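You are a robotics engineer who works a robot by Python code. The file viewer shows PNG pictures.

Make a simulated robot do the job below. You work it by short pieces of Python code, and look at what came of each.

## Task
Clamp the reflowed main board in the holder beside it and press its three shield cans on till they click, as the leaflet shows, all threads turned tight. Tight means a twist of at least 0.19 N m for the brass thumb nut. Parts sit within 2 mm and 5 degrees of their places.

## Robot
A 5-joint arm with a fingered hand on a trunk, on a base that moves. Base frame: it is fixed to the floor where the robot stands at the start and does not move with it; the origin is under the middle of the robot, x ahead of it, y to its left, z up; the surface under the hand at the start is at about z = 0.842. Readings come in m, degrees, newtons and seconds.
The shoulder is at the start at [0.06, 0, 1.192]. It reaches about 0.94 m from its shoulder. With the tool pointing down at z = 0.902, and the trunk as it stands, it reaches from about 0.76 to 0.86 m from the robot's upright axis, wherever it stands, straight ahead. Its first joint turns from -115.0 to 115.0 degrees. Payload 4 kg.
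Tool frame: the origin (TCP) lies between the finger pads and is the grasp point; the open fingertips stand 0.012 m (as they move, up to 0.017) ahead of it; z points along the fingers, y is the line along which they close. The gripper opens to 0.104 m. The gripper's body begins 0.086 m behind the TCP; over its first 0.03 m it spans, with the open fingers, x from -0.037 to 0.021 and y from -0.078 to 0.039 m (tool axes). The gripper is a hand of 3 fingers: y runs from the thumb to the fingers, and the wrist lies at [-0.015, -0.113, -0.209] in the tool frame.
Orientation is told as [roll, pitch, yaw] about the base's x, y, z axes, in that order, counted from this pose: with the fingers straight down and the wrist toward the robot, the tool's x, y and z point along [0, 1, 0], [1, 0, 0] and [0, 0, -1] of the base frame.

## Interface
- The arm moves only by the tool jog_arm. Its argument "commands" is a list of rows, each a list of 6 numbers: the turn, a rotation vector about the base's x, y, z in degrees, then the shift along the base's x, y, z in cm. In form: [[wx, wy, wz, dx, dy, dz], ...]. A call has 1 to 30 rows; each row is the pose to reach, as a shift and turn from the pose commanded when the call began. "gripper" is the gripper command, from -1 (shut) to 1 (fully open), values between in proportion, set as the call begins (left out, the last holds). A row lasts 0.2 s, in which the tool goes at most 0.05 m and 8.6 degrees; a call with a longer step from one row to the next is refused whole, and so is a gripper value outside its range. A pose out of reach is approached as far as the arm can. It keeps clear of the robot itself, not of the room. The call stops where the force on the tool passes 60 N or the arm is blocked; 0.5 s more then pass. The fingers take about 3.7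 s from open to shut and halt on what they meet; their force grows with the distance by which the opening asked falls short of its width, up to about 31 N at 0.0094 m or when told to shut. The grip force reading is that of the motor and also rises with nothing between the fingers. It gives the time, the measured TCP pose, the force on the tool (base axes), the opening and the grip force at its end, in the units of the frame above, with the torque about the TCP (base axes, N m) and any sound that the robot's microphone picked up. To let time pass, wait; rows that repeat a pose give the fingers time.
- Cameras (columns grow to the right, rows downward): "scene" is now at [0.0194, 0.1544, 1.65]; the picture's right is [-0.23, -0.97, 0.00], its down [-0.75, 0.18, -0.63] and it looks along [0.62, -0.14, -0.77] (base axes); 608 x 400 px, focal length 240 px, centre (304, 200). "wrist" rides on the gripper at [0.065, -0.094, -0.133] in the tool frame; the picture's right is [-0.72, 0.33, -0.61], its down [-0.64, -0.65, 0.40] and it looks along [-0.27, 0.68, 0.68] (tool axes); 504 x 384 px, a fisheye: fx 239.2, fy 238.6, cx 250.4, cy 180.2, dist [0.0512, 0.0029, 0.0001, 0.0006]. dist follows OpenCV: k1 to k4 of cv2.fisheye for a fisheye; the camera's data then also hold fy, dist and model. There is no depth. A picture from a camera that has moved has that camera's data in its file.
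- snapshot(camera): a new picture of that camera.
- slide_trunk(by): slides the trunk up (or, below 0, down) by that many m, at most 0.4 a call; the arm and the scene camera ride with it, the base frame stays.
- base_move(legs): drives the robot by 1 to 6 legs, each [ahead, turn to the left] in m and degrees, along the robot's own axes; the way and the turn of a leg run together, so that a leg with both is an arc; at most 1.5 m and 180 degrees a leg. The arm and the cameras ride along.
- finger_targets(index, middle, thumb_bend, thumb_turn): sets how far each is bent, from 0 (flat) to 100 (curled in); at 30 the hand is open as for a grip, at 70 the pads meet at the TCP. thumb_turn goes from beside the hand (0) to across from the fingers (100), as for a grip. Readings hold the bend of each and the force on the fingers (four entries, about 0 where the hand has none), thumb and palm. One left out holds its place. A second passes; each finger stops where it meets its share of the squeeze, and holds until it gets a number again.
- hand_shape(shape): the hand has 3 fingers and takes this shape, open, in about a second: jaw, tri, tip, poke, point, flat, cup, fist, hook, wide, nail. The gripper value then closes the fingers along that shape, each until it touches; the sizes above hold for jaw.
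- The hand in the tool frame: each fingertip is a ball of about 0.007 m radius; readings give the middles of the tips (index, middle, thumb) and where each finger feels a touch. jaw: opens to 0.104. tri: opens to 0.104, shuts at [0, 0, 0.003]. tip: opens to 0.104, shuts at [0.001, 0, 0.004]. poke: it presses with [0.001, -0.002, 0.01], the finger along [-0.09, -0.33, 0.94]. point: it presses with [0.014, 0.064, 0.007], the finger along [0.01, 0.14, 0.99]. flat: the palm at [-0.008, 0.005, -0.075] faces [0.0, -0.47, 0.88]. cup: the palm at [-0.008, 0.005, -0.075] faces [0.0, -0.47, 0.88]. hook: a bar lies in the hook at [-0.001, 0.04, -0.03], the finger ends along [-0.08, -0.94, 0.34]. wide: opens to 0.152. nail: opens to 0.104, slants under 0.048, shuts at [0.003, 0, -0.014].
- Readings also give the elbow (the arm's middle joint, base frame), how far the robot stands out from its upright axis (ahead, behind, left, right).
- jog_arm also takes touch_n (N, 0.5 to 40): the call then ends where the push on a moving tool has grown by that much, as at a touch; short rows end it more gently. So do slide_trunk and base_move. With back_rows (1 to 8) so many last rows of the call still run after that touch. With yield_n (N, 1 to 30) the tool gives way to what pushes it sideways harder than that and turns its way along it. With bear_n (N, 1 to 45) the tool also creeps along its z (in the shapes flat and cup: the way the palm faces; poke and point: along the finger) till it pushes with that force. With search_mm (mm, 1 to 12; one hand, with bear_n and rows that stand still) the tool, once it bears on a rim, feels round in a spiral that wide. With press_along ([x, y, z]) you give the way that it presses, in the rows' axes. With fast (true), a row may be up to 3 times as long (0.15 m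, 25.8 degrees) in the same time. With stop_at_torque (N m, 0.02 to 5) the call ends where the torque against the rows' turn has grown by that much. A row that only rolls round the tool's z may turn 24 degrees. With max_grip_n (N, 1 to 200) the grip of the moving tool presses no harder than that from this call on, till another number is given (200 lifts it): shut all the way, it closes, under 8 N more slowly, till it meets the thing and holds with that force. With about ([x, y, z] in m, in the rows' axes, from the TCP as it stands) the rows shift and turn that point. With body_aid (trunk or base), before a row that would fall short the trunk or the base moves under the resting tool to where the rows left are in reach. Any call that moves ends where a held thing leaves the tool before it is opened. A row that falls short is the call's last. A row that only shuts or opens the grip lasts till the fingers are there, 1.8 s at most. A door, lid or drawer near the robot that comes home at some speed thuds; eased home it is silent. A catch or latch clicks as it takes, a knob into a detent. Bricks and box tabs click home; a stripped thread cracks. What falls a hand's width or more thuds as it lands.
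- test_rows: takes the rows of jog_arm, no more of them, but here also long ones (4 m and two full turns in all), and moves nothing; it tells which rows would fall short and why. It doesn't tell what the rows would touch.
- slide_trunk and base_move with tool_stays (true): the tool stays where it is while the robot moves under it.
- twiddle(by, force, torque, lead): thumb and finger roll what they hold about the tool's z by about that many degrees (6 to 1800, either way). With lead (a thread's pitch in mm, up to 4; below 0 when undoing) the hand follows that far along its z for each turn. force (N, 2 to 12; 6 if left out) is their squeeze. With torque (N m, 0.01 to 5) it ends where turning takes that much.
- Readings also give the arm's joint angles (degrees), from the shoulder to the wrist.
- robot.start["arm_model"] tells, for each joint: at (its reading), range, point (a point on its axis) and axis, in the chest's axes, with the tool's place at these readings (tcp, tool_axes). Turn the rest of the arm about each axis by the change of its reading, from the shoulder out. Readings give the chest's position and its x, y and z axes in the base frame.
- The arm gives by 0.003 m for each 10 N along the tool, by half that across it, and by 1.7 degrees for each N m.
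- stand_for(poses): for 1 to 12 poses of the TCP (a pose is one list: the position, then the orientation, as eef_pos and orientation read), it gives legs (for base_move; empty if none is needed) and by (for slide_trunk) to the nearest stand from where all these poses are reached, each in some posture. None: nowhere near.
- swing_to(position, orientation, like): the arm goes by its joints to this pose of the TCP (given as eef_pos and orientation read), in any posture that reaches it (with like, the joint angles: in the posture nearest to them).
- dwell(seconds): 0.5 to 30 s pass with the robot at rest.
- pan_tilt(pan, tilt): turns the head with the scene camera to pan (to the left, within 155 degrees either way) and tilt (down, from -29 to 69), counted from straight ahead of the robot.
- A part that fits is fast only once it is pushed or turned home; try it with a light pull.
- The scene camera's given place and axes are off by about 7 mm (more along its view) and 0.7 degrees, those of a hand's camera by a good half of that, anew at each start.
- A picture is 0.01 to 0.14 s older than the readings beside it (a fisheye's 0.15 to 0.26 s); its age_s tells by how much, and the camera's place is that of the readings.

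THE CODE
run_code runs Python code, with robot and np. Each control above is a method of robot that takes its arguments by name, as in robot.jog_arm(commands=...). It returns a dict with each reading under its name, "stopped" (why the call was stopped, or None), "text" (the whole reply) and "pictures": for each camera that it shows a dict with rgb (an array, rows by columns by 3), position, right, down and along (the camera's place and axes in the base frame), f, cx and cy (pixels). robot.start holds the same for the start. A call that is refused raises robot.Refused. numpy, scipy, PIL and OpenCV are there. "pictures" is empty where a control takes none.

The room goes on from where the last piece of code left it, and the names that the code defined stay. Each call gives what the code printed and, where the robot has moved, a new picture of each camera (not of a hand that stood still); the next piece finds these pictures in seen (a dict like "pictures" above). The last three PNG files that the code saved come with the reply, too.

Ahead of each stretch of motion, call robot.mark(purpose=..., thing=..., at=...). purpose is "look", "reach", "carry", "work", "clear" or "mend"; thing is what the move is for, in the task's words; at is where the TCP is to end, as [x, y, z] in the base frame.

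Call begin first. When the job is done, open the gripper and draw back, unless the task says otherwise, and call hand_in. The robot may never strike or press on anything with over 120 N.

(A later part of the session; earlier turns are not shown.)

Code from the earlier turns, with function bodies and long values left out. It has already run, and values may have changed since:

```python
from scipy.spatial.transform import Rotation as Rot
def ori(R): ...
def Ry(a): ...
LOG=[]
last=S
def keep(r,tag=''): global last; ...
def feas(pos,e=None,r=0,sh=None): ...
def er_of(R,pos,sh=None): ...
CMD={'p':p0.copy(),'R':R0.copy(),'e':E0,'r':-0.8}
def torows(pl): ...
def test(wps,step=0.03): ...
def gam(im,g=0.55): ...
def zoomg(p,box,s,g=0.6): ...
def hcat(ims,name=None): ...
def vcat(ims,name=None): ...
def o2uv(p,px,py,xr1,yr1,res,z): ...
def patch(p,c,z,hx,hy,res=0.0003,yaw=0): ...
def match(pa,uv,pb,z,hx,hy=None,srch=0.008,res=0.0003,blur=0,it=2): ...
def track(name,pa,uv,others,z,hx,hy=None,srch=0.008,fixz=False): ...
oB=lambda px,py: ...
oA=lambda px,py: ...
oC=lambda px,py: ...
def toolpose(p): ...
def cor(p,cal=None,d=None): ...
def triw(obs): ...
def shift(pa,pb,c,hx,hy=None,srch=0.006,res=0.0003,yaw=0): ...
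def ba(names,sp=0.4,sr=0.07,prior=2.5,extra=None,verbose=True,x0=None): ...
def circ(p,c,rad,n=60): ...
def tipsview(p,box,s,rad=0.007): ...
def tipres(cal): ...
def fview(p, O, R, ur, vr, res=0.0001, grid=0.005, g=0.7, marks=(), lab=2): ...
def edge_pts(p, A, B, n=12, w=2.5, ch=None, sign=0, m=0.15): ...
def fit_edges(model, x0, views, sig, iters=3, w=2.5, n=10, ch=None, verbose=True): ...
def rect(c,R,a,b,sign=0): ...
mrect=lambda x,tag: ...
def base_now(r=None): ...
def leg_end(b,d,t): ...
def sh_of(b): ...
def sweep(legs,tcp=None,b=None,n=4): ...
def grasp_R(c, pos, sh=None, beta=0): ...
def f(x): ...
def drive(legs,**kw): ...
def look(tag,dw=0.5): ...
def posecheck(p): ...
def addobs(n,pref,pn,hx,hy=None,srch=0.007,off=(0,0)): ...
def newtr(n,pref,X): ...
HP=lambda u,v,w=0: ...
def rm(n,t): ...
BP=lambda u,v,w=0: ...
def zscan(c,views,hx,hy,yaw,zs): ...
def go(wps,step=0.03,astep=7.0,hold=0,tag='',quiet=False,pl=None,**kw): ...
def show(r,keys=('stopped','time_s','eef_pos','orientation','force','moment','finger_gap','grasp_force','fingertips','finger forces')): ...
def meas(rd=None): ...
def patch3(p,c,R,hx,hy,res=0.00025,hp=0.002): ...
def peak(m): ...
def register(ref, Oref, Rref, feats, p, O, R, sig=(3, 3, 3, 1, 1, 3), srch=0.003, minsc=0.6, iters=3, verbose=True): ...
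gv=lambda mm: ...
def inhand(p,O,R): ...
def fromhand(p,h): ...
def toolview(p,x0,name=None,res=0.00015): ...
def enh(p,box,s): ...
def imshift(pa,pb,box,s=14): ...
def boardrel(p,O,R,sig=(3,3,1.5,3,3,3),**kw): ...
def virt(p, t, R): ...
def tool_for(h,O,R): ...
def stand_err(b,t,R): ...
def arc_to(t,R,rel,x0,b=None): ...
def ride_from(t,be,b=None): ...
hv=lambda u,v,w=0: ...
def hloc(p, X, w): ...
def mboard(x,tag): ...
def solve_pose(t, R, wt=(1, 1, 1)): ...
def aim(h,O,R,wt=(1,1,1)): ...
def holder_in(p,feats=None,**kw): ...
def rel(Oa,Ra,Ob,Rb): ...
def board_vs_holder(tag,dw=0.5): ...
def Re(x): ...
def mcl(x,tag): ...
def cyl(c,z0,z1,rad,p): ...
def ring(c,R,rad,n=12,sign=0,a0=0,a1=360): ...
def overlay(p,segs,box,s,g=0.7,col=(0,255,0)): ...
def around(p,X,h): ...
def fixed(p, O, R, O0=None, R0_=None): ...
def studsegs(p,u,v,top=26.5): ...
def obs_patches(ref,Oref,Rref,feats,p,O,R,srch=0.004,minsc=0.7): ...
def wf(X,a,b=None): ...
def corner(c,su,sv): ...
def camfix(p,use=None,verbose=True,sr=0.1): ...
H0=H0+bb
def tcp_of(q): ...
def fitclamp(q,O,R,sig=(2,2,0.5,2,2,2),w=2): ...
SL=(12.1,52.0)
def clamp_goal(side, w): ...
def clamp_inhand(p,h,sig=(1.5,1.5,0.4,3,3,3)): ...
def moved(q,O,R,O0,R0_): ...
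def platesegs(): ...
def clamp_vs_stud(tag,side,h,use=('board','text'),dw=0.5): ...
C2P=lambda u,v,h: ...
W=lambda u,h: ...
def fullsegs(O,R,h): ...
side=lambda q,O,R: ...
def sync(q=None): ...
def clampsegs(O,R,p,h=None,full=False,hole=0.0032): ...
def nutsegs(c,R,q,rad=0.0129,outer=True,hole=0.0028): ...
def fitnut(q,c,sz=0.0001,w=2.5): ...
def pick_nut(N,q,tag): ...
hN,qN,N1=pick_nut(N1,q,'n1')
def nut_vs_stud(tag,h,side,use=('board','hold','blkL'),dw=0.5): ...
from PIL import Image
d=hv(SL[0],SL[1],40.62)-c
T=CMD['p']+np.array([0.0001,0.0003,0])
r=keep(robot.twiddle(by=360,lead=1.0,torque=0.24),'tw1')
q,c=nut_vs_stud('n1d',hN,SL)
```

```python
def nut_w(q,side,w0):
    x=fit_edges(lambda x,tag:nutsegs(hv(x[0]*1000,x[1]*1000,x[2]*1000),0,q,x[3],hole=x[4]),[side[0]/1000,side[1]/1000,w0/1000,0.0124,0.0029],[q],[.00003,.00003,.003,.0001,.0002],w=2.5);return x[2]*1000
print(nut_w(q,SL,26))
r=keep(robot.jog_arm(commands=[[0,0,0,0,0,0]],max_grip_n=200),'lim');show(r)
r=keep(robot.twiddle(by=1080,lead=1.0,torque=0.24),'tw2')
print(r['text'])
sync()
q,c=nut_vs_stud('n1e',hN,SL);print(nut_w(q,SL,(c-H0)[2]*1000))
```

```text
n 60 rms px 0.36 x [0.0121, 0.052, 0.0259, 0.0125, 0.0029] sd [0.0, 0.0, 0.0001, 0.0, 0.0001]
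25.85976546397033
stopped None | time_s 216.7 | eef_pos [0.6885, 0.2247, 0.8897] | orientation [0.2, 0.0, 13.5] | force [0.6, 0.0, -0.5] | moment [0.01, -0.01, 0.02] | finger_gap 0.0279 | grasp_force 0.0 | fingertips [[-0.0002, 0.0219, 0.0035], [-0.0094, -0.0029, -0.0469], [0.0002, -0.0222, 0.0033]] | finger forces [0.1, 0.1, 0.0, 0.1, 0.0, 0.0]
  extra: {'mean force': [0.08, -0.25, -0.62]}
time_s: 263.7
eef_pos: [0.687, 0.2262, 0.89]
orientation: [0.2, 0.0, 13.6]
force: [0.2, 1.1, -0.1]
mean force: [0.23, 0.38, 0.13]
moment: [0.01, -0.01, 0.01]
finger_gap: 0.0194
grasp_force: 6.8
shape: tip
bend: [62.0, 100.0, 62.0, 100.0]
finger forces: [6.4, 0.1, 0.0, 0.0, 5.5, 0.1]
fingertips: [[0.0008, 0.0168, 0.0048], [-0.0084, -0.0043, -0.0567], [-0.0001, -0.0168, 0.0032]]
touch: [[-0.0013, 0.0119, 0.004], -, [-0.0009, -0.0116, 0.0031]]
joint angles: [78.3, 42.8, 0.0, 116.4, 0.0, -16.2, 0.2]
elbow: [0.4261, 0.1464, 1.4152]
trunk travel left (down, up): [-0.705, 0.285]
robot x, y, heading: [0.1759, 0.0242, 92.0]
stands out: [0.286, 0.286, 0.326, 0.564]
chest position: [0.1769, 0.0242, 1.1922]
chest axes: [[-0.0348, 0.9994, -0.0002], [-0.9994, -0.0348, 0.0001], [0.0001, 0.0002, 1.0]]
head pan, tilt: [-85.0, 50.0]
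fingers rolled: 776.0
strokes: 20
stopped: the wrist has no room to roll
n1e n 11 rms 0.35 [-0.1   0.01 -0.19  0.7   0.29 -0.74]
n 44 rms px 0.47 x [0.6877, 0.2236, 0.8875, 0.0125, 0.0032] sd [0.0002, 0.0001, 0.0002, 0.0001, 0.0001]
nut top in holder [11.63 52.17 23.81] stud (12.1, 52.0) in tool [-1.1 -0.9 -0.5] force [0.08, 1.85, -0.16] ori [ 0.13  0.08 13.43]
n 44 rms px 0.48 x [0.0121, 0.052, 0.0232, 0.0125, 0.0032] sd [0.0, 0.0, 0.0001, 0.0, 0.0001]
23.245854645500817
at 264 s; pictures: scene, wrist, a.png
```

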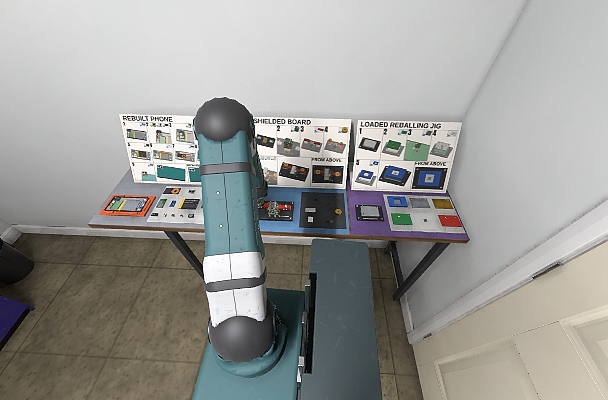

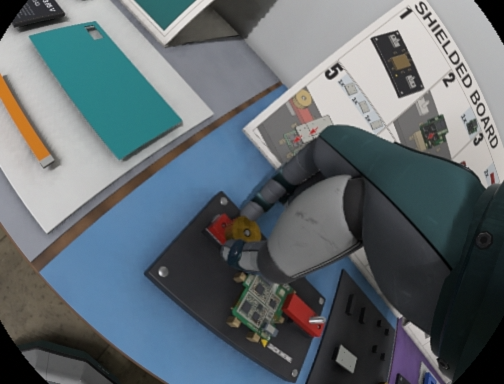

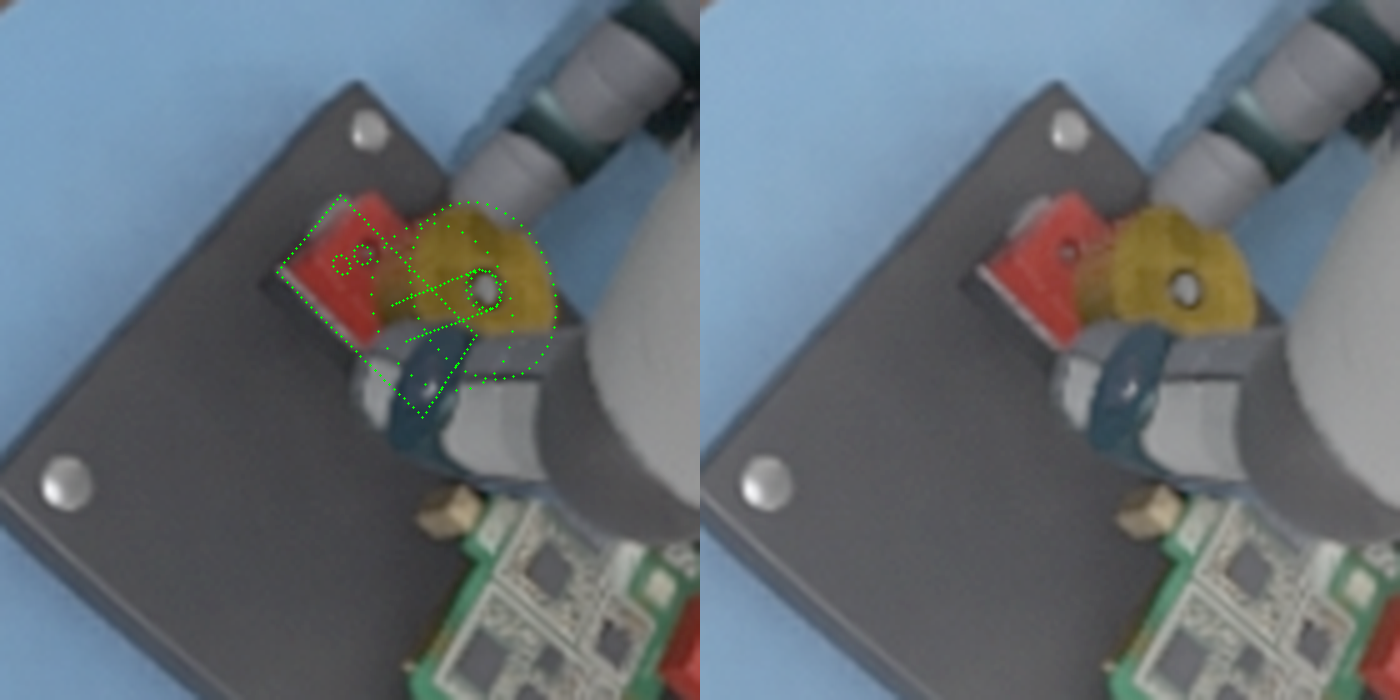

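```python
t,R=tcp_of(q);print(t,meas()[0],CMD['p'])
c0=np.degrees(np.arctan2(R[1,1],R[0,1]));print(c0)
for dc in [30,20,10,0,-10,-20,-30,-40]:
    o=grasp_R(c0+dc,t);print(dc,np.round(o[1:],2))
```

```text
[0.68830563 0.22489285 0.88698348] [0.68772435 0.22621807 0.8887806 ] [0.68792143 0.22540705 0.88893705]
13.427916968844094
30 [-22.86  42.61 -35.01  16.16]
20 [-14.29  39.29 -22.94  15.29]
10 [ -6.84  37.53 -11.26  14.45]
0 [ 0.17 37.    0.29 13.66]
-10 [ 7.24 37.6  11.93 12.93]
-20 [14.9  39.48 23.86 12.28]
-30 [23.94 43.12 36.42 11.74]
-40 [35.93 49.7  50.29 11.34]
at 264 s; pictures: none, as the robot has not moved
```

```python
s=robot.snapshot(camera='wrist');print([k for k in s])
def wrench(n=12):
    F=[];M=[]
    for i in range(n):
        s=robot.snapshot(camera='wrist')
        if 'moment' not in s: s=robot.dwell(seconds=0.5)
        F.append(s['force']);M.append(s['moment'])
    return np.mean(F,0).round(2),np.mean(M,0).round(3),np.std(M,0).round(3)
def caz(R): return np.degrees(np.arctan2(R[1,1],R[0,1]))
def turn_plan(dc,h,step=1.5,dP=(0,0,0)):
    P=CMD['p']+CMD['R']@h;c0=caz(CMD['R']);n=int(max(1,np.ceil(abs(dc)/step)));out=[];pos=CMD['p'].copy()
    for i in range(1,n+1):
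        for k in range(3):
            R,ph,e,r,th=grasp_R(c0+dc*i/n,pos);pos=P+np.array(dP)*i/n-R@h
        out.append((pos.copy(),R,e,r))
    return out
if 'moment' in s: print(wrench())
hP=np.array([-0.0008,-0.0003,0.0035])
pl=turn_plan(-27,hP)
print(robot.test_rows(commands=torows(pl))['text'])
```

```text
['stopped', 'text', 'taken', 'pictures']
every row is in reach
fingertips at the last pose, as now bent (base frame): [[0.703, 0.222, 0.885], [0.68, 0.196, 0.938], [0.673, 0.228, 0.885]]
at 264 s; pictures: scene, wrist
```

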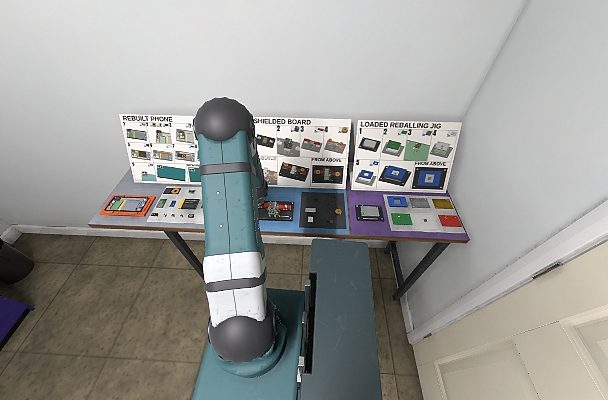

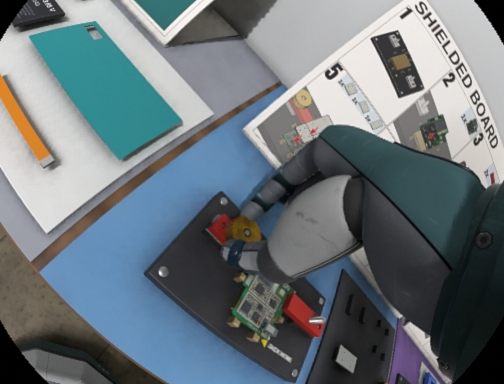

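```python
def turn(dc,h,step=1.5,dP=(0,0,0),**kw):
    pl=turn_plan(dc,h,step,dP);fine=turn_plan(dc,h,0.25,dP)
    r=keep(robot.jog_arm(commands=torows(pl),**kw),'turn')
    if r['stopped']:
        Rm=meas()[1];i=int(np.argmin([Rot.from_matrix(Rm@a[1].T).magnitude() for a in fine]));p,R,e,rr=fine[i]
    else: p,R,e,rr=pl[-1]
    CMD.update(p=p.copy(),R=R,e=e,r=rr);show(r);print('  c now',round(caz(CMD['R']),1),'meas',round(caz(meas()[1]),1));return r
robot.mark(purpose='work',thing='brass thumb nut',at=[float(x) for x in CMD['p']])
r=go([tuple(CMD['p'])],hold=1,gripper=-1,max_grip_n=22)
r=turn(-12,hP,stop_at_torque=0.22)
r=keep(robot.dwell(seconds=0.5));show(r)
p=look('n1f',0);hcat([zoomg(p,(150,175,290,315),5,0.6)],'a.png')
```

```text
stopped None | time_s 265.1 | eef_pos [0.6867, 0.2262, 0.8899] | orientation [0.2, 0.0, 13.6] | force [-0.7, 3.0, -0.6] | moment [0.03, -0.03, 0.01] | finger_gap 0.0176 | grasp_force 22.4 | fingertips [[0.0022, 0.0161, 0.0042], [-0.0082, -0.0016, -0.0596], [0.0006, -0.0158, 0.0024]] | finger forces [21.2, 0.1, 0.1, 0.1, 21.3, 0.0]
  extra: {'touch': [[0.0013, 0.0123, 0.0037], None, [0.0, -0.0108, 0.0029]]}
  cmd [0.6879 0.2254 0.8889] [ 0.    0.   13.74] meas [0.6878 0.2254 0.8889]
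stopped None | time_s 267.0 | eef_pos [0.6882, 0.227, 0.8883] | orientation [8.4, 0.2, 2.0] | force [-1.4, 4.5, 0.1] | moment [0.03, 0.0, 0.12] | finger_gap 0.017 | grasp_force 21.8 | fingertips [[0.0004, 0.0154, 0.0038], [-0.0082, -0.0016, -0.0596], [-0.003, -0.0161, 0.0033]] | finger forces [23.2, 0.0, 0.1, 0.0, 21.6, 0.0]
  extra: {'touch': [[-0.0009, 0.0114, 0.0029], None, [-0.003, -0.0106, 0.0024]]}
  c now 1.7 meas 2.0
stopped None | time_s 267.5 | eef_pos [0.6882, 0.2267, 0.8882] | orientation [8.4, 0.2, 2.0] | force [-0.7, 4.6, 0.2] | moment [0.02, -0.03, 0.15] | finger_gap 0.0171 | grasp_force 22.4 | fingertips [[0.0012, 0.015, 0.0039], [-0.0082, -0.0016, -0.0596], [-0.0024, -0.0156, 0.0031]] | finger forces [22.3, 0.1, 0.0, 0.1, 20.9, 0.1]
  extra: {'mean force': [-0.87, 3.84, -0.33], 'touch': [[-0.0006, 0.0114, 0.0029], None, [-0.0021, -0.0117, 0.0029]]}
at 268 s; pictures: scene, wrist, a.png
```

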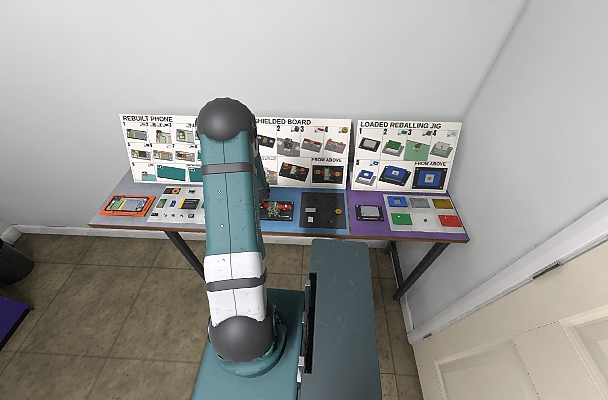

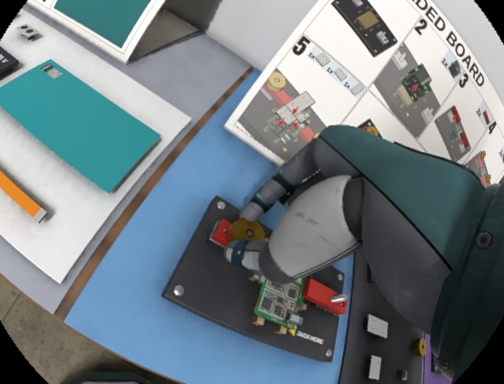

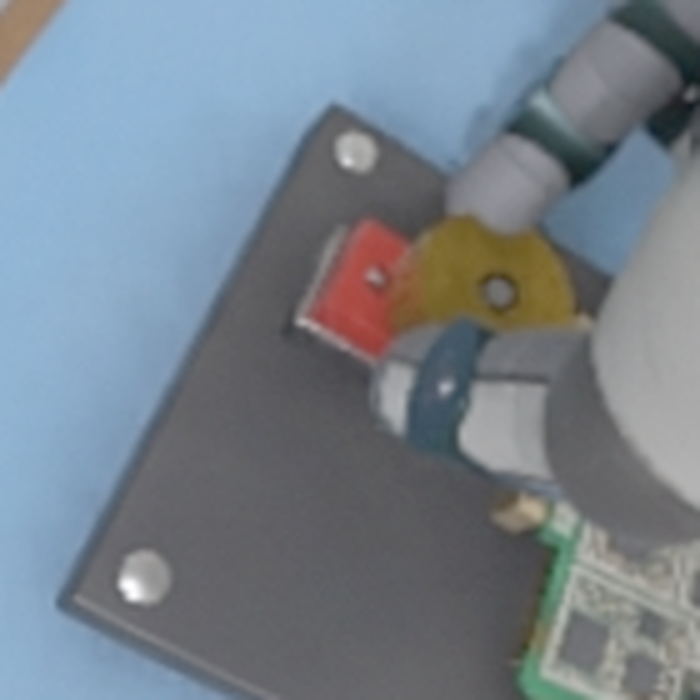

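```python
r=turn(-15,hP,dP=(-0.0001,0.0007,0),stop_at_torque=0.11)
def mom(n=3):
    M=[]
    for i in range(n):
        r=keep(robot.dwell(seconds=0.5));M.append(r['moment'])
    print('M',M,'mean',np.mean(M,0).round(3),'F',r['mean force'],r.get('sound'));return np.mean(M,0)
mom(2);show(last)
p=look('n1g',0);hcat([zoomg(p,(150,175,290,315),5,0.6)],'a.png')
```

```text
stopped None | time_s 269.9 | eef_pos [0.6945, 0.2283, 0.8887] | orientation [20.9, -0.4, -13.1] | force [14.3, 10.6, -1.2] | moment [0.02, -0.05, 0.07] | finger_gap 0.0087 | grasp_force 21.8 | fingertips [[0.0007, 0.0102, 0.0034], [-0.0082, -0.0016, -0.0596], [0.0087, 0.0051, -0.0043]] | finger forces [24.8, 0.0, 0.0, 0.1, 0.0, 0.0]
  extra: {'touch': [[0.0004, 0.0077, 0.0009], None, None]}
  c now -13.3 meas -13.1
M [[0.02, -0.08, 0.1], [0.03, -0.02, 0.07]] mean [ 0.025 -0.05   0.085] F [14.04, 8.88, 1.59] None
stopped None | time_s 270.9 | eef_pos [0.6936, 0.2263, 0.8893] | orientation [20.9, -0.5, -13.1] | force [13.7, 8.5, 1.8] | moment [0.03, -0.02, 0.07] | finger_gap 0.0061 | grasp_force 22.4 | fingertips [[0.0012, 0.0095, 0.0035], [-0.0082, -0.0016, -0.0596], [0.0083, 0.0063, -0.0032]] | finger forces [28.4, 0.0, 0.0, 0.0, 0.0, 0.0]
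  extra: {'mean force': [14.04, 8.88, 1.59], 'touch': [[0.0021, 0.0082, 0.0026], None, None]}
at 271 s; pictures: scene, wrist, a.png
```

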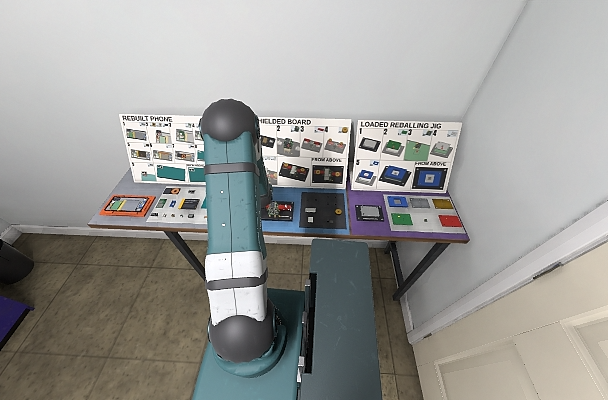

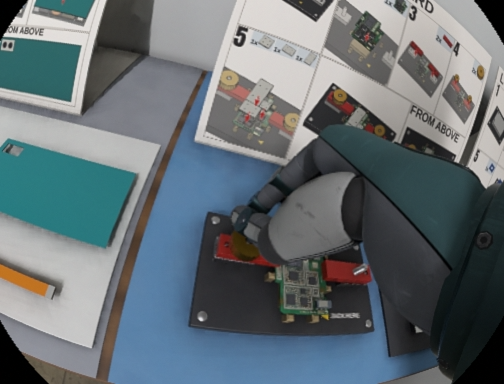

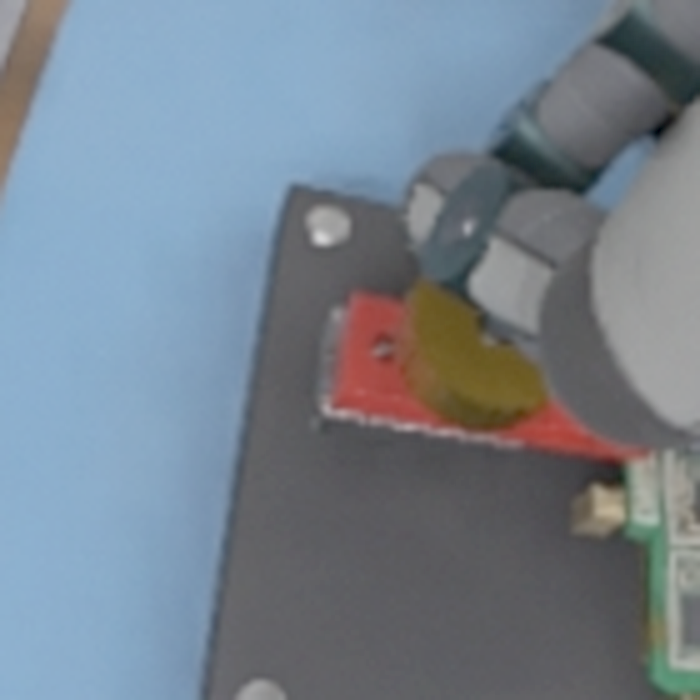

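```python
P0=CMD['p'].copy()
robot.mark(purpose='mend',thing='brass thumb nut',at=[float(x) for x in P0+[0,0,0.011]])
r=go([(P0[0],P0[1],P0[2]+0.0005),(P0[0],P0[1],P0[2]+0.002),(P0[0],P0[1],P0[2]+0.011)],0.003,hold=2,gripper=gv(36))
p=look('n1h');q=camfix(p,['board','hold','blkL']);t,R=tcp_of(q);print(t,meas()[0],ori(R))
print(nut_w(q,SL,23.3))
N=hv(*SL,23.3)
b=(150,175,290,315);hcat([overlay(q,nutsegs(N,0,q)+ring(N-[0,0,0.010],0,0.0124,30)+ring(N-[0,0,0.0145],0,0.0124,30),b,5),zoomg(p,b,5,0.6)],'a.png')
Image.fromarray(q['rgb']).resize((1008,768),Image.LANCZOS).save('b.png')
```

```text
stopped None | time_s 274.3 | eef_pos [0.689, 0.2237, 0.8987] | orientation [20.6, -0.1, -13.2] | force [-0.1, -0.8, 0.6] | moment [0.04, 0.02, 0.02] | finger_gap 0.0231 | grasp_force 0.2 | fingertips [[-0.0018, 0.0298, 0.0068], [-0.0086, -0.0037, -0.0484], [0.0004, -0.027, 0.0034]] | finger forces [0.0, 0.0, 0.1, 0.1, 0.0, 0.0]
  extra: {'mean force': [-0.05, -0.13, -0.19]}
  cmd [0.6879 0.2247 0.9   ] [ 20.62   0.   -13.28] meas [0.6891 0.2237 0.8992]
n1h n 10 rms 0.35 [-0.02  0.01 -0.03  1.53  0.5  -0.84]
[0.6879326  0.22305028 0.89786609] [0.68915969 0.22369238 0.89922796] [ 2.06449408e+01 -1.79199406e-02 -1.32807323e+01]
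n 56 rms px 0.23 x [0.0121, 0.0517, 0.0234, 0.0127, 0.0032] sd [0.0, 0.0001, 0.0001, 0.0, 0.0001]
23.387511705877696
at 275 s; pictures: scene, wrist, a.png, b.png
```

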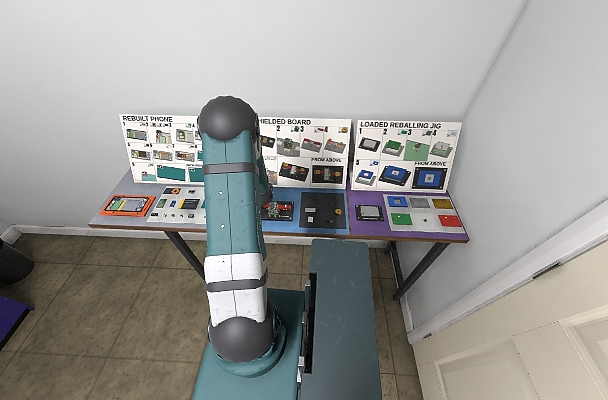

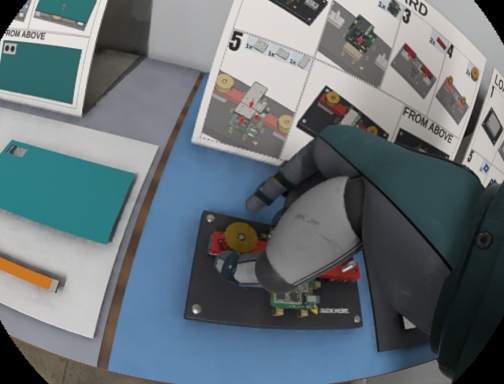

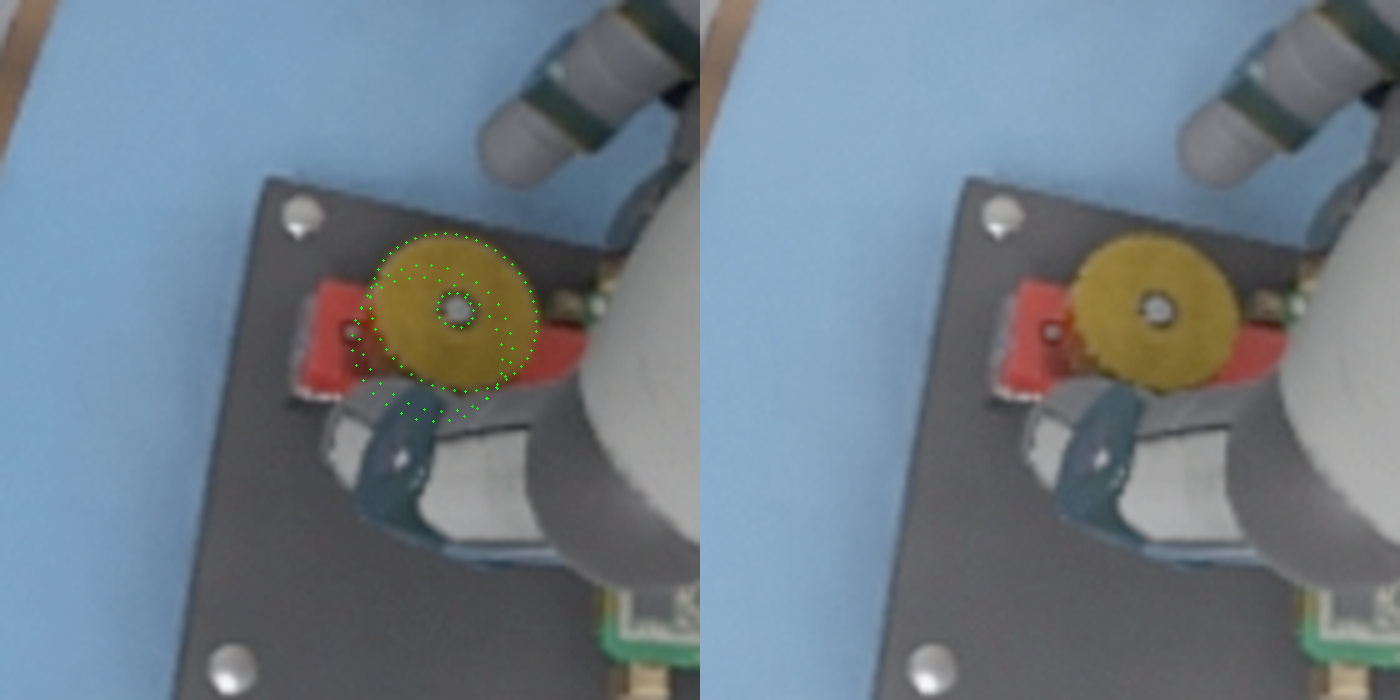

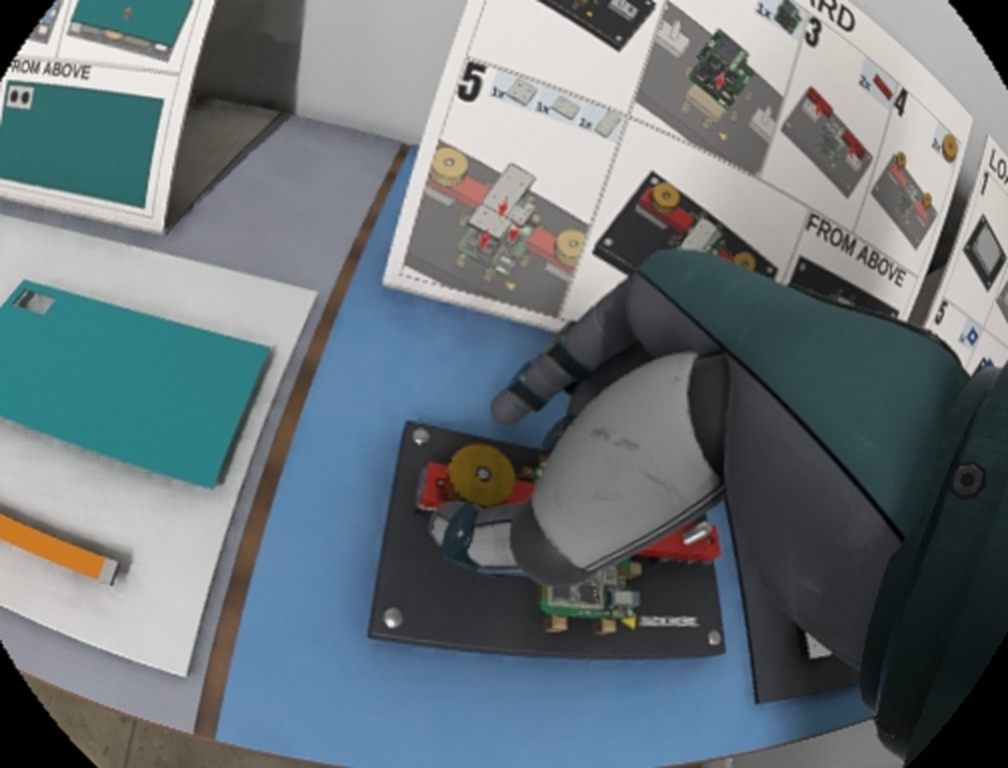

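```python
hP=np.array([0.0008,0.0,0.0032])
def nut_pose(side,w,dc,h=hP):
    P=hv(*side,w);pos=P.copy();c0=caz(feas(P))
    for k in range(4):
        R,ph,e,r,th=grasp_R(c0+dc,pos);pos=P-R@h
    return pos,R,e,r
pos,R,e,rr=nut_pose(SL,17.4,15)
off=np.array([0.0006,-0.0004,-0.0019]);T=pos-off
robot.mark(purpose='mend',thing='brass thumb nut',at=[float(x) for x in pos])
r=go([(T[0],T[1],T[2]+0.004,e,rr*0.8),(*T,e,rr)],0.004,gripper=gv(33))
p=look('n1i');q=camfix(p,['board','hold','blkL']);t,R=tcp_of(q);print('err mm',((pos-t)*1000).round(2),ori(R))
b=(150,175,290,315);hcat([overlay(q,nutsegs(N,0,q)+ring(N-[0,0,0.009],0,0.0124,30),b,5),zoomg(p,b,5,0.6)],'a.png')
```

```text
stopped None | time_s 277.3 | eef_pos [0.6872, 0.2238, 0.8847] | orientation [-10.6, 0.1, 28.7] | force [-1.4, 0.0, -0.2] | moment [0.03, -0.03, 0.03] | finger_gap 0.0215 | grasp_force 0.1 | fingertips [[-0.0012, 0.029, 0.0075], [-0.0086, -0.0037, -0.0484], [0.0012, -0.0251, 0.0032]] | finger forces [0.0, 0.0, 0.1, 0.1, 0.0, 0.1]
  cmd [0.6877 0.2237 0.8863] [-10.67  -0.    28.61] meas [0.6874 0.2236 0.8846]
n1i n 12 rms 0.27 [ 0.03 -0.03 -0.25  1.28 -0.03 -2.26]
err mm [ 0.19  0.28 -0.25] [-1.06895948e+01  1.81425492e-02  2.82746916e+01]
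at 278 s; pictures: scene, wrist, a.png
```

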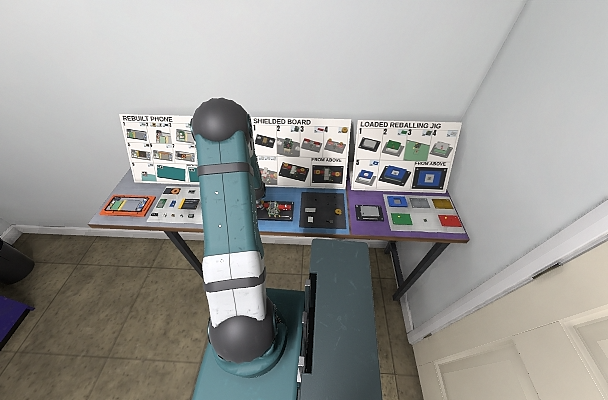

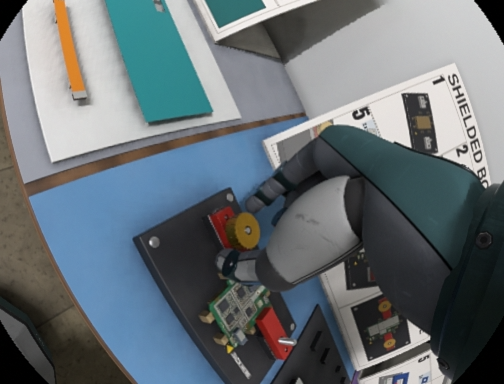

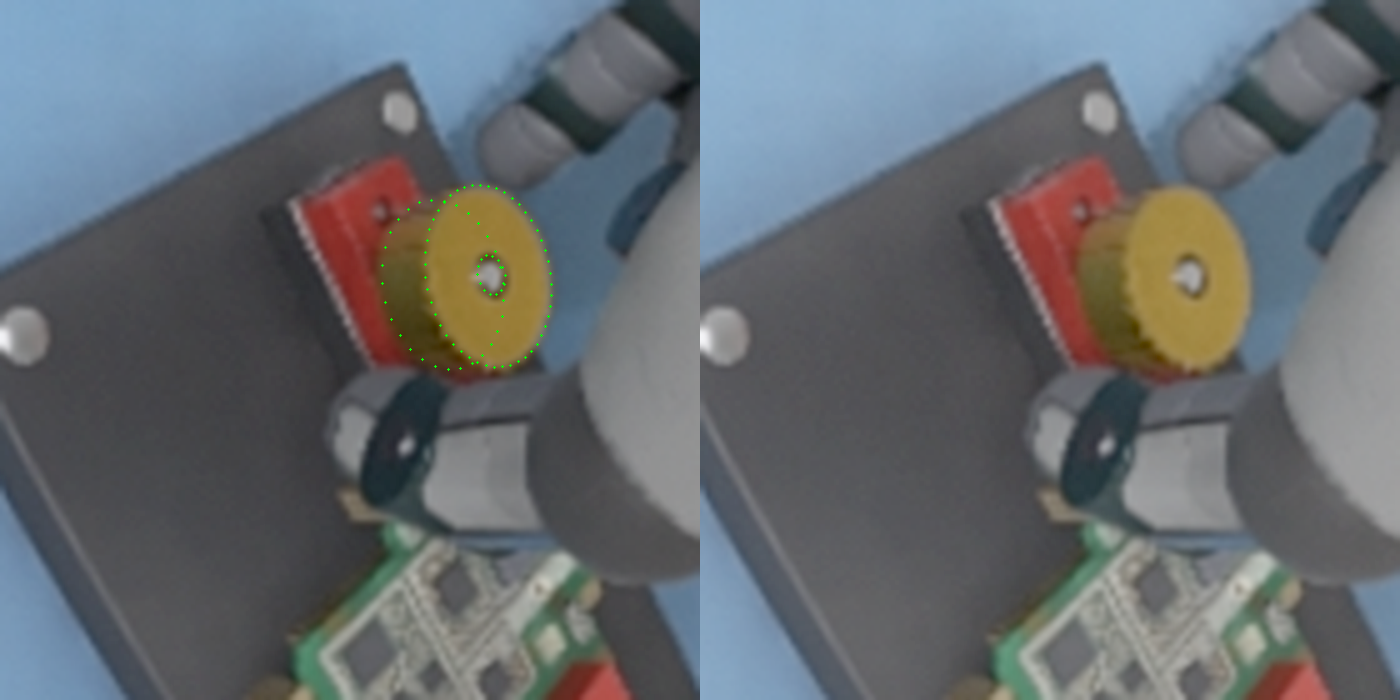

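```python
T=CMD['p']+np.array([0.0002,0.0003,0])
robot.mark(purpose='work',thing='brass thumb nut',at=[float(x) for x in T])
r=go([tuple(T)],hold=1,gripper=-1,max_grip_n=22)
g0=r['finger_gap']
if r['finger forces'][0]>15 and r['finger forces'][4]>15:
    r=turn(-14,hP,dP=(-0.0003,0.0009,0),stop_at_torque=0.24)
    mom(1);show(last)
p=look('n1j',0);q=camfix(p,['board','hold','blkL']);t,R=tcp_of(q);print('nut top in tool',(R.T@(N-t)*1000).round(1))
hcat([overlay(q,nutsegs(N,0,q)+ring(N-[0,0,0.009],0,0.0124,30),b,5),zoomg(p,b,5,0.6)],'a.png')
```

```text
stopped None | time_s 280.0 | eef_pos [0.6894, 0.2235, 0.8845] | orientation [-10.8, -0.1, 28.5] | force [4.8, 1.2, 0.6] | moment [0.02, -0.07, 0.03] | finger_gap 0.0093 | grasp_force 22.3 | fingertips [[0.0004, 0.0149, 0.0059], [-0.0085, -0.0044, -0.0537], [0.0005, -0.0183, 0.0027]] | finger forces [24.8, 0.0, 0.1, 0.0, 19.8, 0.1]
  extra: {'touch': [[-0.0002, 0.0108, 0.0064], None, [-0.0001, -0.0127, 0.0033]]}
  cmd [0.6879 0.224  0.8863] [-10.67  -0.    28.64] meas [0.6897 0.2241 0.8843]
stopped None | time_s 282.3 | eef_pos [0.6898, 0.2239, 0.8847] | orientation [-0.9, -0.1, 15.0] | force [6.6, -1.3, -0.6] | moment [0.03, -0.1, 0.12] | finger_gap 0.0072 | grasp_force 21.7 | fingertips [[0.0024, 0.0135, 0.006], [-0.0097, -0.0022, -0.0582], [-0.0029, -0.0175, 0.0031]] | finger forces [25.7, 0.0, 0.0, 0.1, 20.9, 0.0]
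  extra: {'touch': [[0.0013, 0.0103, 0.0058], None, [-0.0021, -0.0138, 0.003]]}
  c now 14.6 meas 15.0
M [[0.05, -0.09, 0.11]] mean [ 0.05 -0.09  0.11] F [4.8, -0.54, -0.19] None
stopped None | time_s 282.8 | eef_pos [0.6898, 0.2237, 0.8847] | orientation [-0.9, -0.1, 15.0] | force [5.7, -1.5, 0.0] | moment [0.05, -0.09, 0.11] | finger_gap 0.0072 | grasp_force 21.6 | fingertips [[0.0024, 0.0135, 0.006], [-0.0097, -0.0022, -0.0582], [-0.0029, -0.0175, 0.0031]] | finger forces [26.7, 0.0, 0.1, 0.1, 22.4, 0.1]
  extra: {'mean force': [4.8, -0.54, -0.19], 'touch': [[0.0008, 0.0107, 0.0068], None, [-0.0017, -0.0143, 0.0026]]}
n1j n 11 rms 0.31 [ 0.02 -0.04 -0.09  0.03  0.19 -1.26]
nut top in tool [ 0.1 -2.  -2.8]
at 283 s; pictures: scene, wrist, a.png
```

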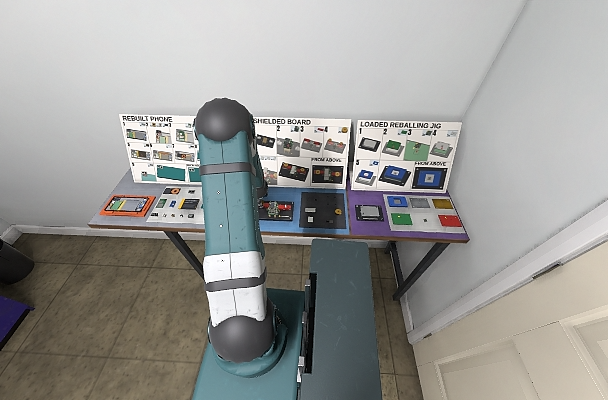

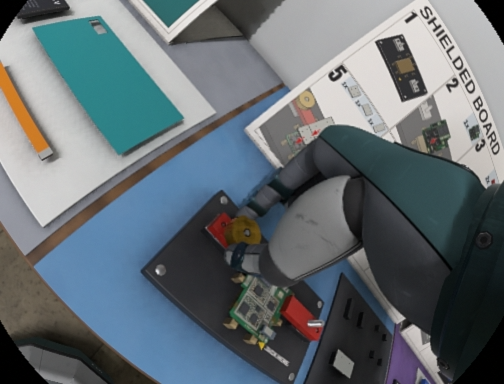

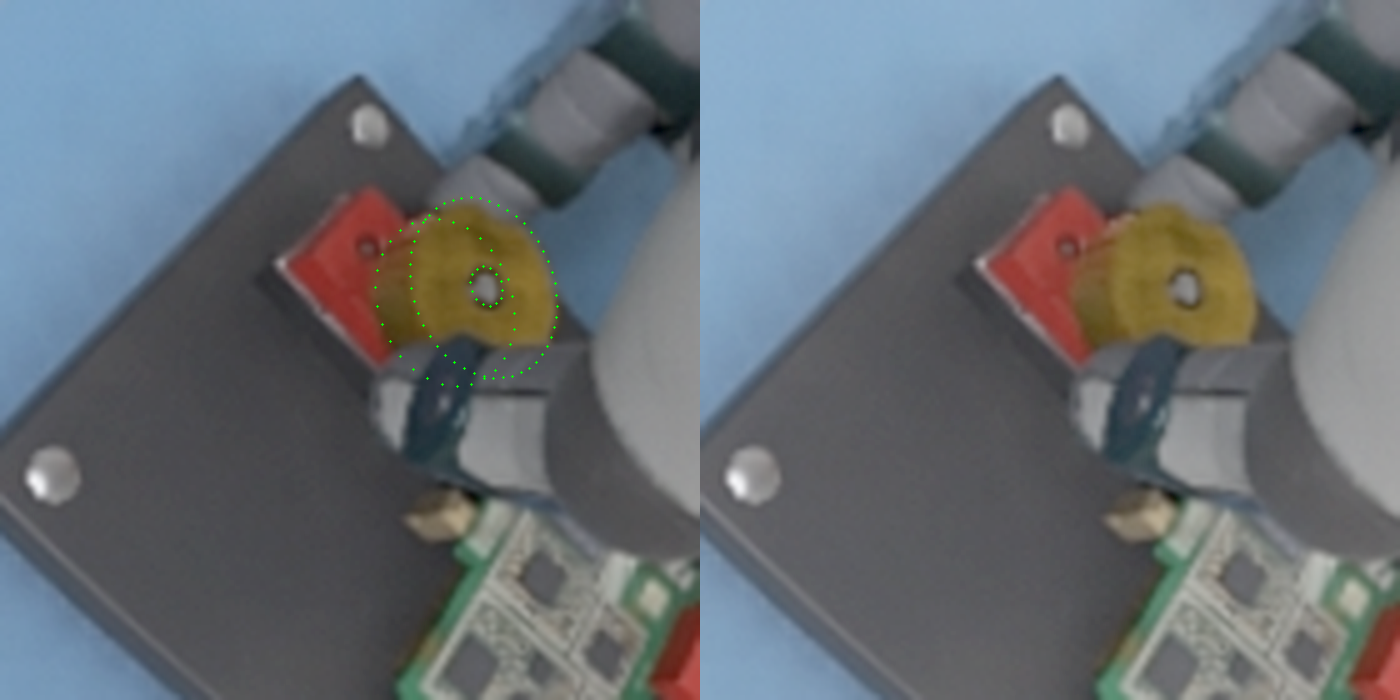

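```python
for tag,r in LOG[-22:]:
    print(tag,r.get('time_s'),r.get('finger_gap'),r.get('bend'),r.get('fingertips'),r.get('moment'),r.get('grasp_force'))
Ms=np.array([r['moment'] for tag,r in LOG if 'moment' in r and np.linalg.norm(r['force'])<1.6 and r['time_s']<264]);print(len(Ms),Ms.mean(0),Ms.std(0),Ms[-15:].mean(0))
```

```text
194.4 0.0186 [62.0, 100.0, 63.0, 100.0] [[0.0014, 0.0159, 0.0046], [-0.0091, -0.0029, -0.0588], [0.0, -0.0182, 0.0026]] [0.01, -0.02, 0.01] 7.0
dwell 194.9 0.0186 [62.0, 100.0, 63.0, 100.0] [[0.0014, 0.0159, 0.0046], [-0.0091, -0.0029, -0.0588], [0.0, -0.0182, 0.0026]] [-0.01, 0.02, 0.03] 7.1
 196.9 0.0192 [62.0, 100.0, 62.0, 100.0] [[0.0014, 0.0159, 0.0046], [-0.0091, -0.0029, -0.0588], [0.0002, -0.0175, 0.0029]] [0.0, 0.0, 0.0] 7.1
dwell 197.4 0.0192 [62.0, 100.0, 62.0, 100.0] [[0.0014, 0.0159, 0.0046], [-0.0091, -0.0029, -0.0588], [0.0002, -0.0175, 0.0029]] [0.03, -0.03, -0.01] 6.9
tw1 215.9 0.0277 [60.0, 96.0, 61.0, 100.0] [[0.0078, 0.0197, 0.0032], [-0.0091, -0.003, -0.052], [-0.0061, -0.0221, 0.0029]] [0.0, -0.04, 0.0] 0.1
dwell 216.4 0.0279 [58.0, 93.0, 59.0, 100.0] [[-0.0002, 0.0219, 0.0035], [-0.0094, -0.0029, -0.0469], [0.0002, -0.0222, 0.0033]] [0.01, -0.01, -0.02] 0.0
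lim 216.7 0.0279 [58.0, 93.0, 59.0, 100.0] [[-0.0002, 0.0219, 0.0035], [-0.0094, -0.0029, -0.0469], [0.0002, -0.0222, 0.0033]] [0.01, -0.01, 0.02] 0.0
tw2 263.7 0.0194 [62.0, 100.0, 62.0, 100.0] [[0.0008, 0.0168, 0.0048], [-0.0084, -0.0043, -0.0567], [-0.0001, -0.0168, 0.0032]] [0.01, -0.01, 0.01] 6.8
dwell 264.2 0.0195 [64.0, 100.0, 63.0, 100.0] [[0.0006, 0.0163, 0.0038], [-0.0092, -0.0011, -0.0565], [-0.0001, -0.0156, 0.004]] [0.0, -0.02, 0.0] 30.5
 265.1 0.0176 [63.0, 100.0, 63.0, 100.0] [[0.0022, 0.0161, 0.0042], [-0.0082, -0.0016, -0.0596], [0.0006, -0.0158, 0.0024]] [0.03, -0.03, 0.01] 22.4
turn 267.0 0.017 [63.0, 100.0, 63.0, 100.0] [[0.0004, 0.0154, 0.0038], [-0.0082, -0.0016, -0.0596], [-0.003, -0.0161, 0.0033]] [0.03, 0.0, 0.12] 21.8
 267.5 0.0171 [63.0, 100.0, 63.0, 100.0] [[0.0012, 0.015, 0.0039], [-0.0082, -0.0016, -0.0596], [-0.0024, -0.0156, 0.0031]] [0.02, -0.03, 0.15] 22.4
turn 269.9 0.0087 [68.0, 100.0, 73.0, 99.0] [[0.0007, 0.0102, 0.0034], [-0.0082, -0.0016, -0.0596], [0.0087, 0.0051, -0.0043]] [0.02, -0.05, 0.07] 21.8
 270.4 0.0068 [68.0, 100.0, 73.0, 99.0] [[0.0012, 0.0095, 0.0035], [-0.0082, -0.0016, -0.0596], [0.0087, 0.0051, -0.0043]] [0.02, -0.08, 0.1] 22.0
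 270.9 0.0061 [67.0, 100.0, 75.0, 99.0] [[0.0012, 0.0095, 0.0035], [-0.0082, -0.0016, -0.0596], [0.0083, 0.0063, -0.0032]] [0.03, -0.02, 0.07] 22.4
 274.3 0.0231 [49.0, 93.0, 55.0, 100.0] [[-0.0018, 0.0298, 0.0068], [-0.0086, -0.0037, -0.0484], [0.0004, -0.027, 0.0034]] [0.04, 0.02, 0.02] 0.2
dwell 274.9 0.0231 [49.0, 93.0, 55.0, 100.0] [[-0.0018, 0.0298, 0.0068], [-0.0086, -0.0037, -0.0484], [0.0004, -0.027, 0.0034]] [0.01, 0.02, 0.01] 0.1
 277.3 0.0215 [49.0, 93.0, 56.0, 100.0] [[-0.0012, 0.029, 0.0075], [-0.0086, -0.0037, -0.0484], [0.0012, -0.0251, 0.0032]] [0.03, -0.03, 0.03] 0.1
dwell 277.9 0.0215 [49.0, 93.0, 56.0, 100.0] [[-0.0012, 0.029, 0.0075], [-0.0086, -0.0037, -0.0484], [0.0012, -0.0251, 0.0032]] [0.03, -0.04, 0.02] 0.0
 280.0 0.0093 [61.0, 98.0, 62.0, 100.0] [[0.0004, 0.0149, 0.0059], [-0.0085, -0.0044, -0.0537], [0.0005, -0.0183, 0.0027]] [0.02, -0.07, 0.03] 22.3
turn 282.3 0.0072 [61.0, 100.0, 62.0, 100.0] [[0.0024, 0.0135, 0.006], [-0.0097, -0.0022, -0.0582], [-0.0029, -0.0175, 0.0031]] [0.03, -0.1, 0.12] 21.7
 282.8 0.0072 [61.0, 100.0, 62.0, 100.0] [[0.0024, 0.0135, 0.006], [-0.0097, -0.0022, -0.0582], [-0.0029, -0.0175, 0.0031]] [0.05, -0.09, 0.11] 21.6
114 [ 0.00114035 -0.00122807  0.00166667] [0.02223317 0.02212962 0.02301474] [ 0.002      -0.00933333  0.00533333]
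at 283 s; pictures: none, as the robot has not moved
```

```python
def tighten(nmax=3,dc=-5,lat=-0.0005,goal=0.225):
    for i in range(nmax):
        r=turn(dc,hP,dP=tuple(np.r_[(CMD['R'][:,0]*lat)[:2],0]))
        m=[r['moment'][2]];r=keep(robot.dwell(seconds=0.5));m.append(r['moment'][2])
        ft=r['fingertips'];print('   Mz',m,'F',r['mean force'],'tips',ft[0],ft[2],r['touch'],r.get('sound'))
        if np.mean(m)>=goal or ft[2][0]<-0.0065 or r['finger forces'][4]<10 or r['finger forces'][0]<10: break
tighten(2)
p=look('n1k',0);q=camfix(p,['board','hold','blkL']);t,R=tcp_of(q);print('nut top in tool',(R.T@(N-t)*1000).round(1))
hcat([overlay(q,nutsegs(N,0,q)+ring(N-[0,0,0.009],0,0.0124,30),b,5),zoomg(p,b,5,0.6)],'a.png')
```

```text
stopped None | time_s 284.1 | eef_pos [0.696, 0.2275, 0.8849] | orientation [2.8, -0.5, 9.9] | force [17.0, 14.6, 0.0] | moment [0.03, -0.09, 0.04] | finger_gap 0.0052 | grasp_force 22.3 | fingertips [[0.001, 0.0075, 0.004], [-0.0097, -0.0022, -0.0582], [0.0103, 0.006, -0.0058]] | finger forces [23.5, 0.0, 0.0, 0.0, 12.8, 0.0]
  extra: {'touch': [[0.0013, 0.0055, 0.0036], None, [0.0059, 0.0031, -0.0015]]}
  c now 9.6 meas 9.9
   Mz [0.04, 0.04] F [17.4, 15.47, 0.44] tips [0.001, 0.0075, 0.004] [0.0103, 0.006, -0.0058] [[0.0004, 0.0042, 0.0033], None, [0.0061, 0.0042, -0.0012]] None
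stopped None | time_s 285.8 | eef_pos [0.6962, 0.2273, 0.8848] | orientation [6.2, -0.5, 4.7] | force [17.2, 16.5, -0.5] | moment [0.03, -0.07, 0.03] | finger_gap 0.0052 | grasp_force 22.1 | fingertips [[0.001, 0.0075, 0.004], [-0.0097, -0.0022, -0.0582], [0.0109, 0.0057, -0.0046]] | finger forces [24.4, 0.1, 0.0, 0.1, 12.2, 0.0]
  extra: {'touch': [[0.0011, 0.005, 0.0027], None, [0.0059, 0.0044, -0.001]]}
  c now 4.6 meas 4.8
   Mz [0.03, 0.04] F [17.53, 15.9, -0.19] tips [0.001, 0.0075, 0.004] [0.0109, 0.0057, -0.0046] [[0.0006, 0.0044, 0.0027], None, [0.0054, 0.0043, -0.0009]] None
n1k n 13 rms 0.35 [-0.03 -0.01 -0.2   1.66 -0.36 -2.22]
nut top in tool [-2.3 -7.7 -4. ]
at 286 s; pictures: scene, wrist, a.png
```

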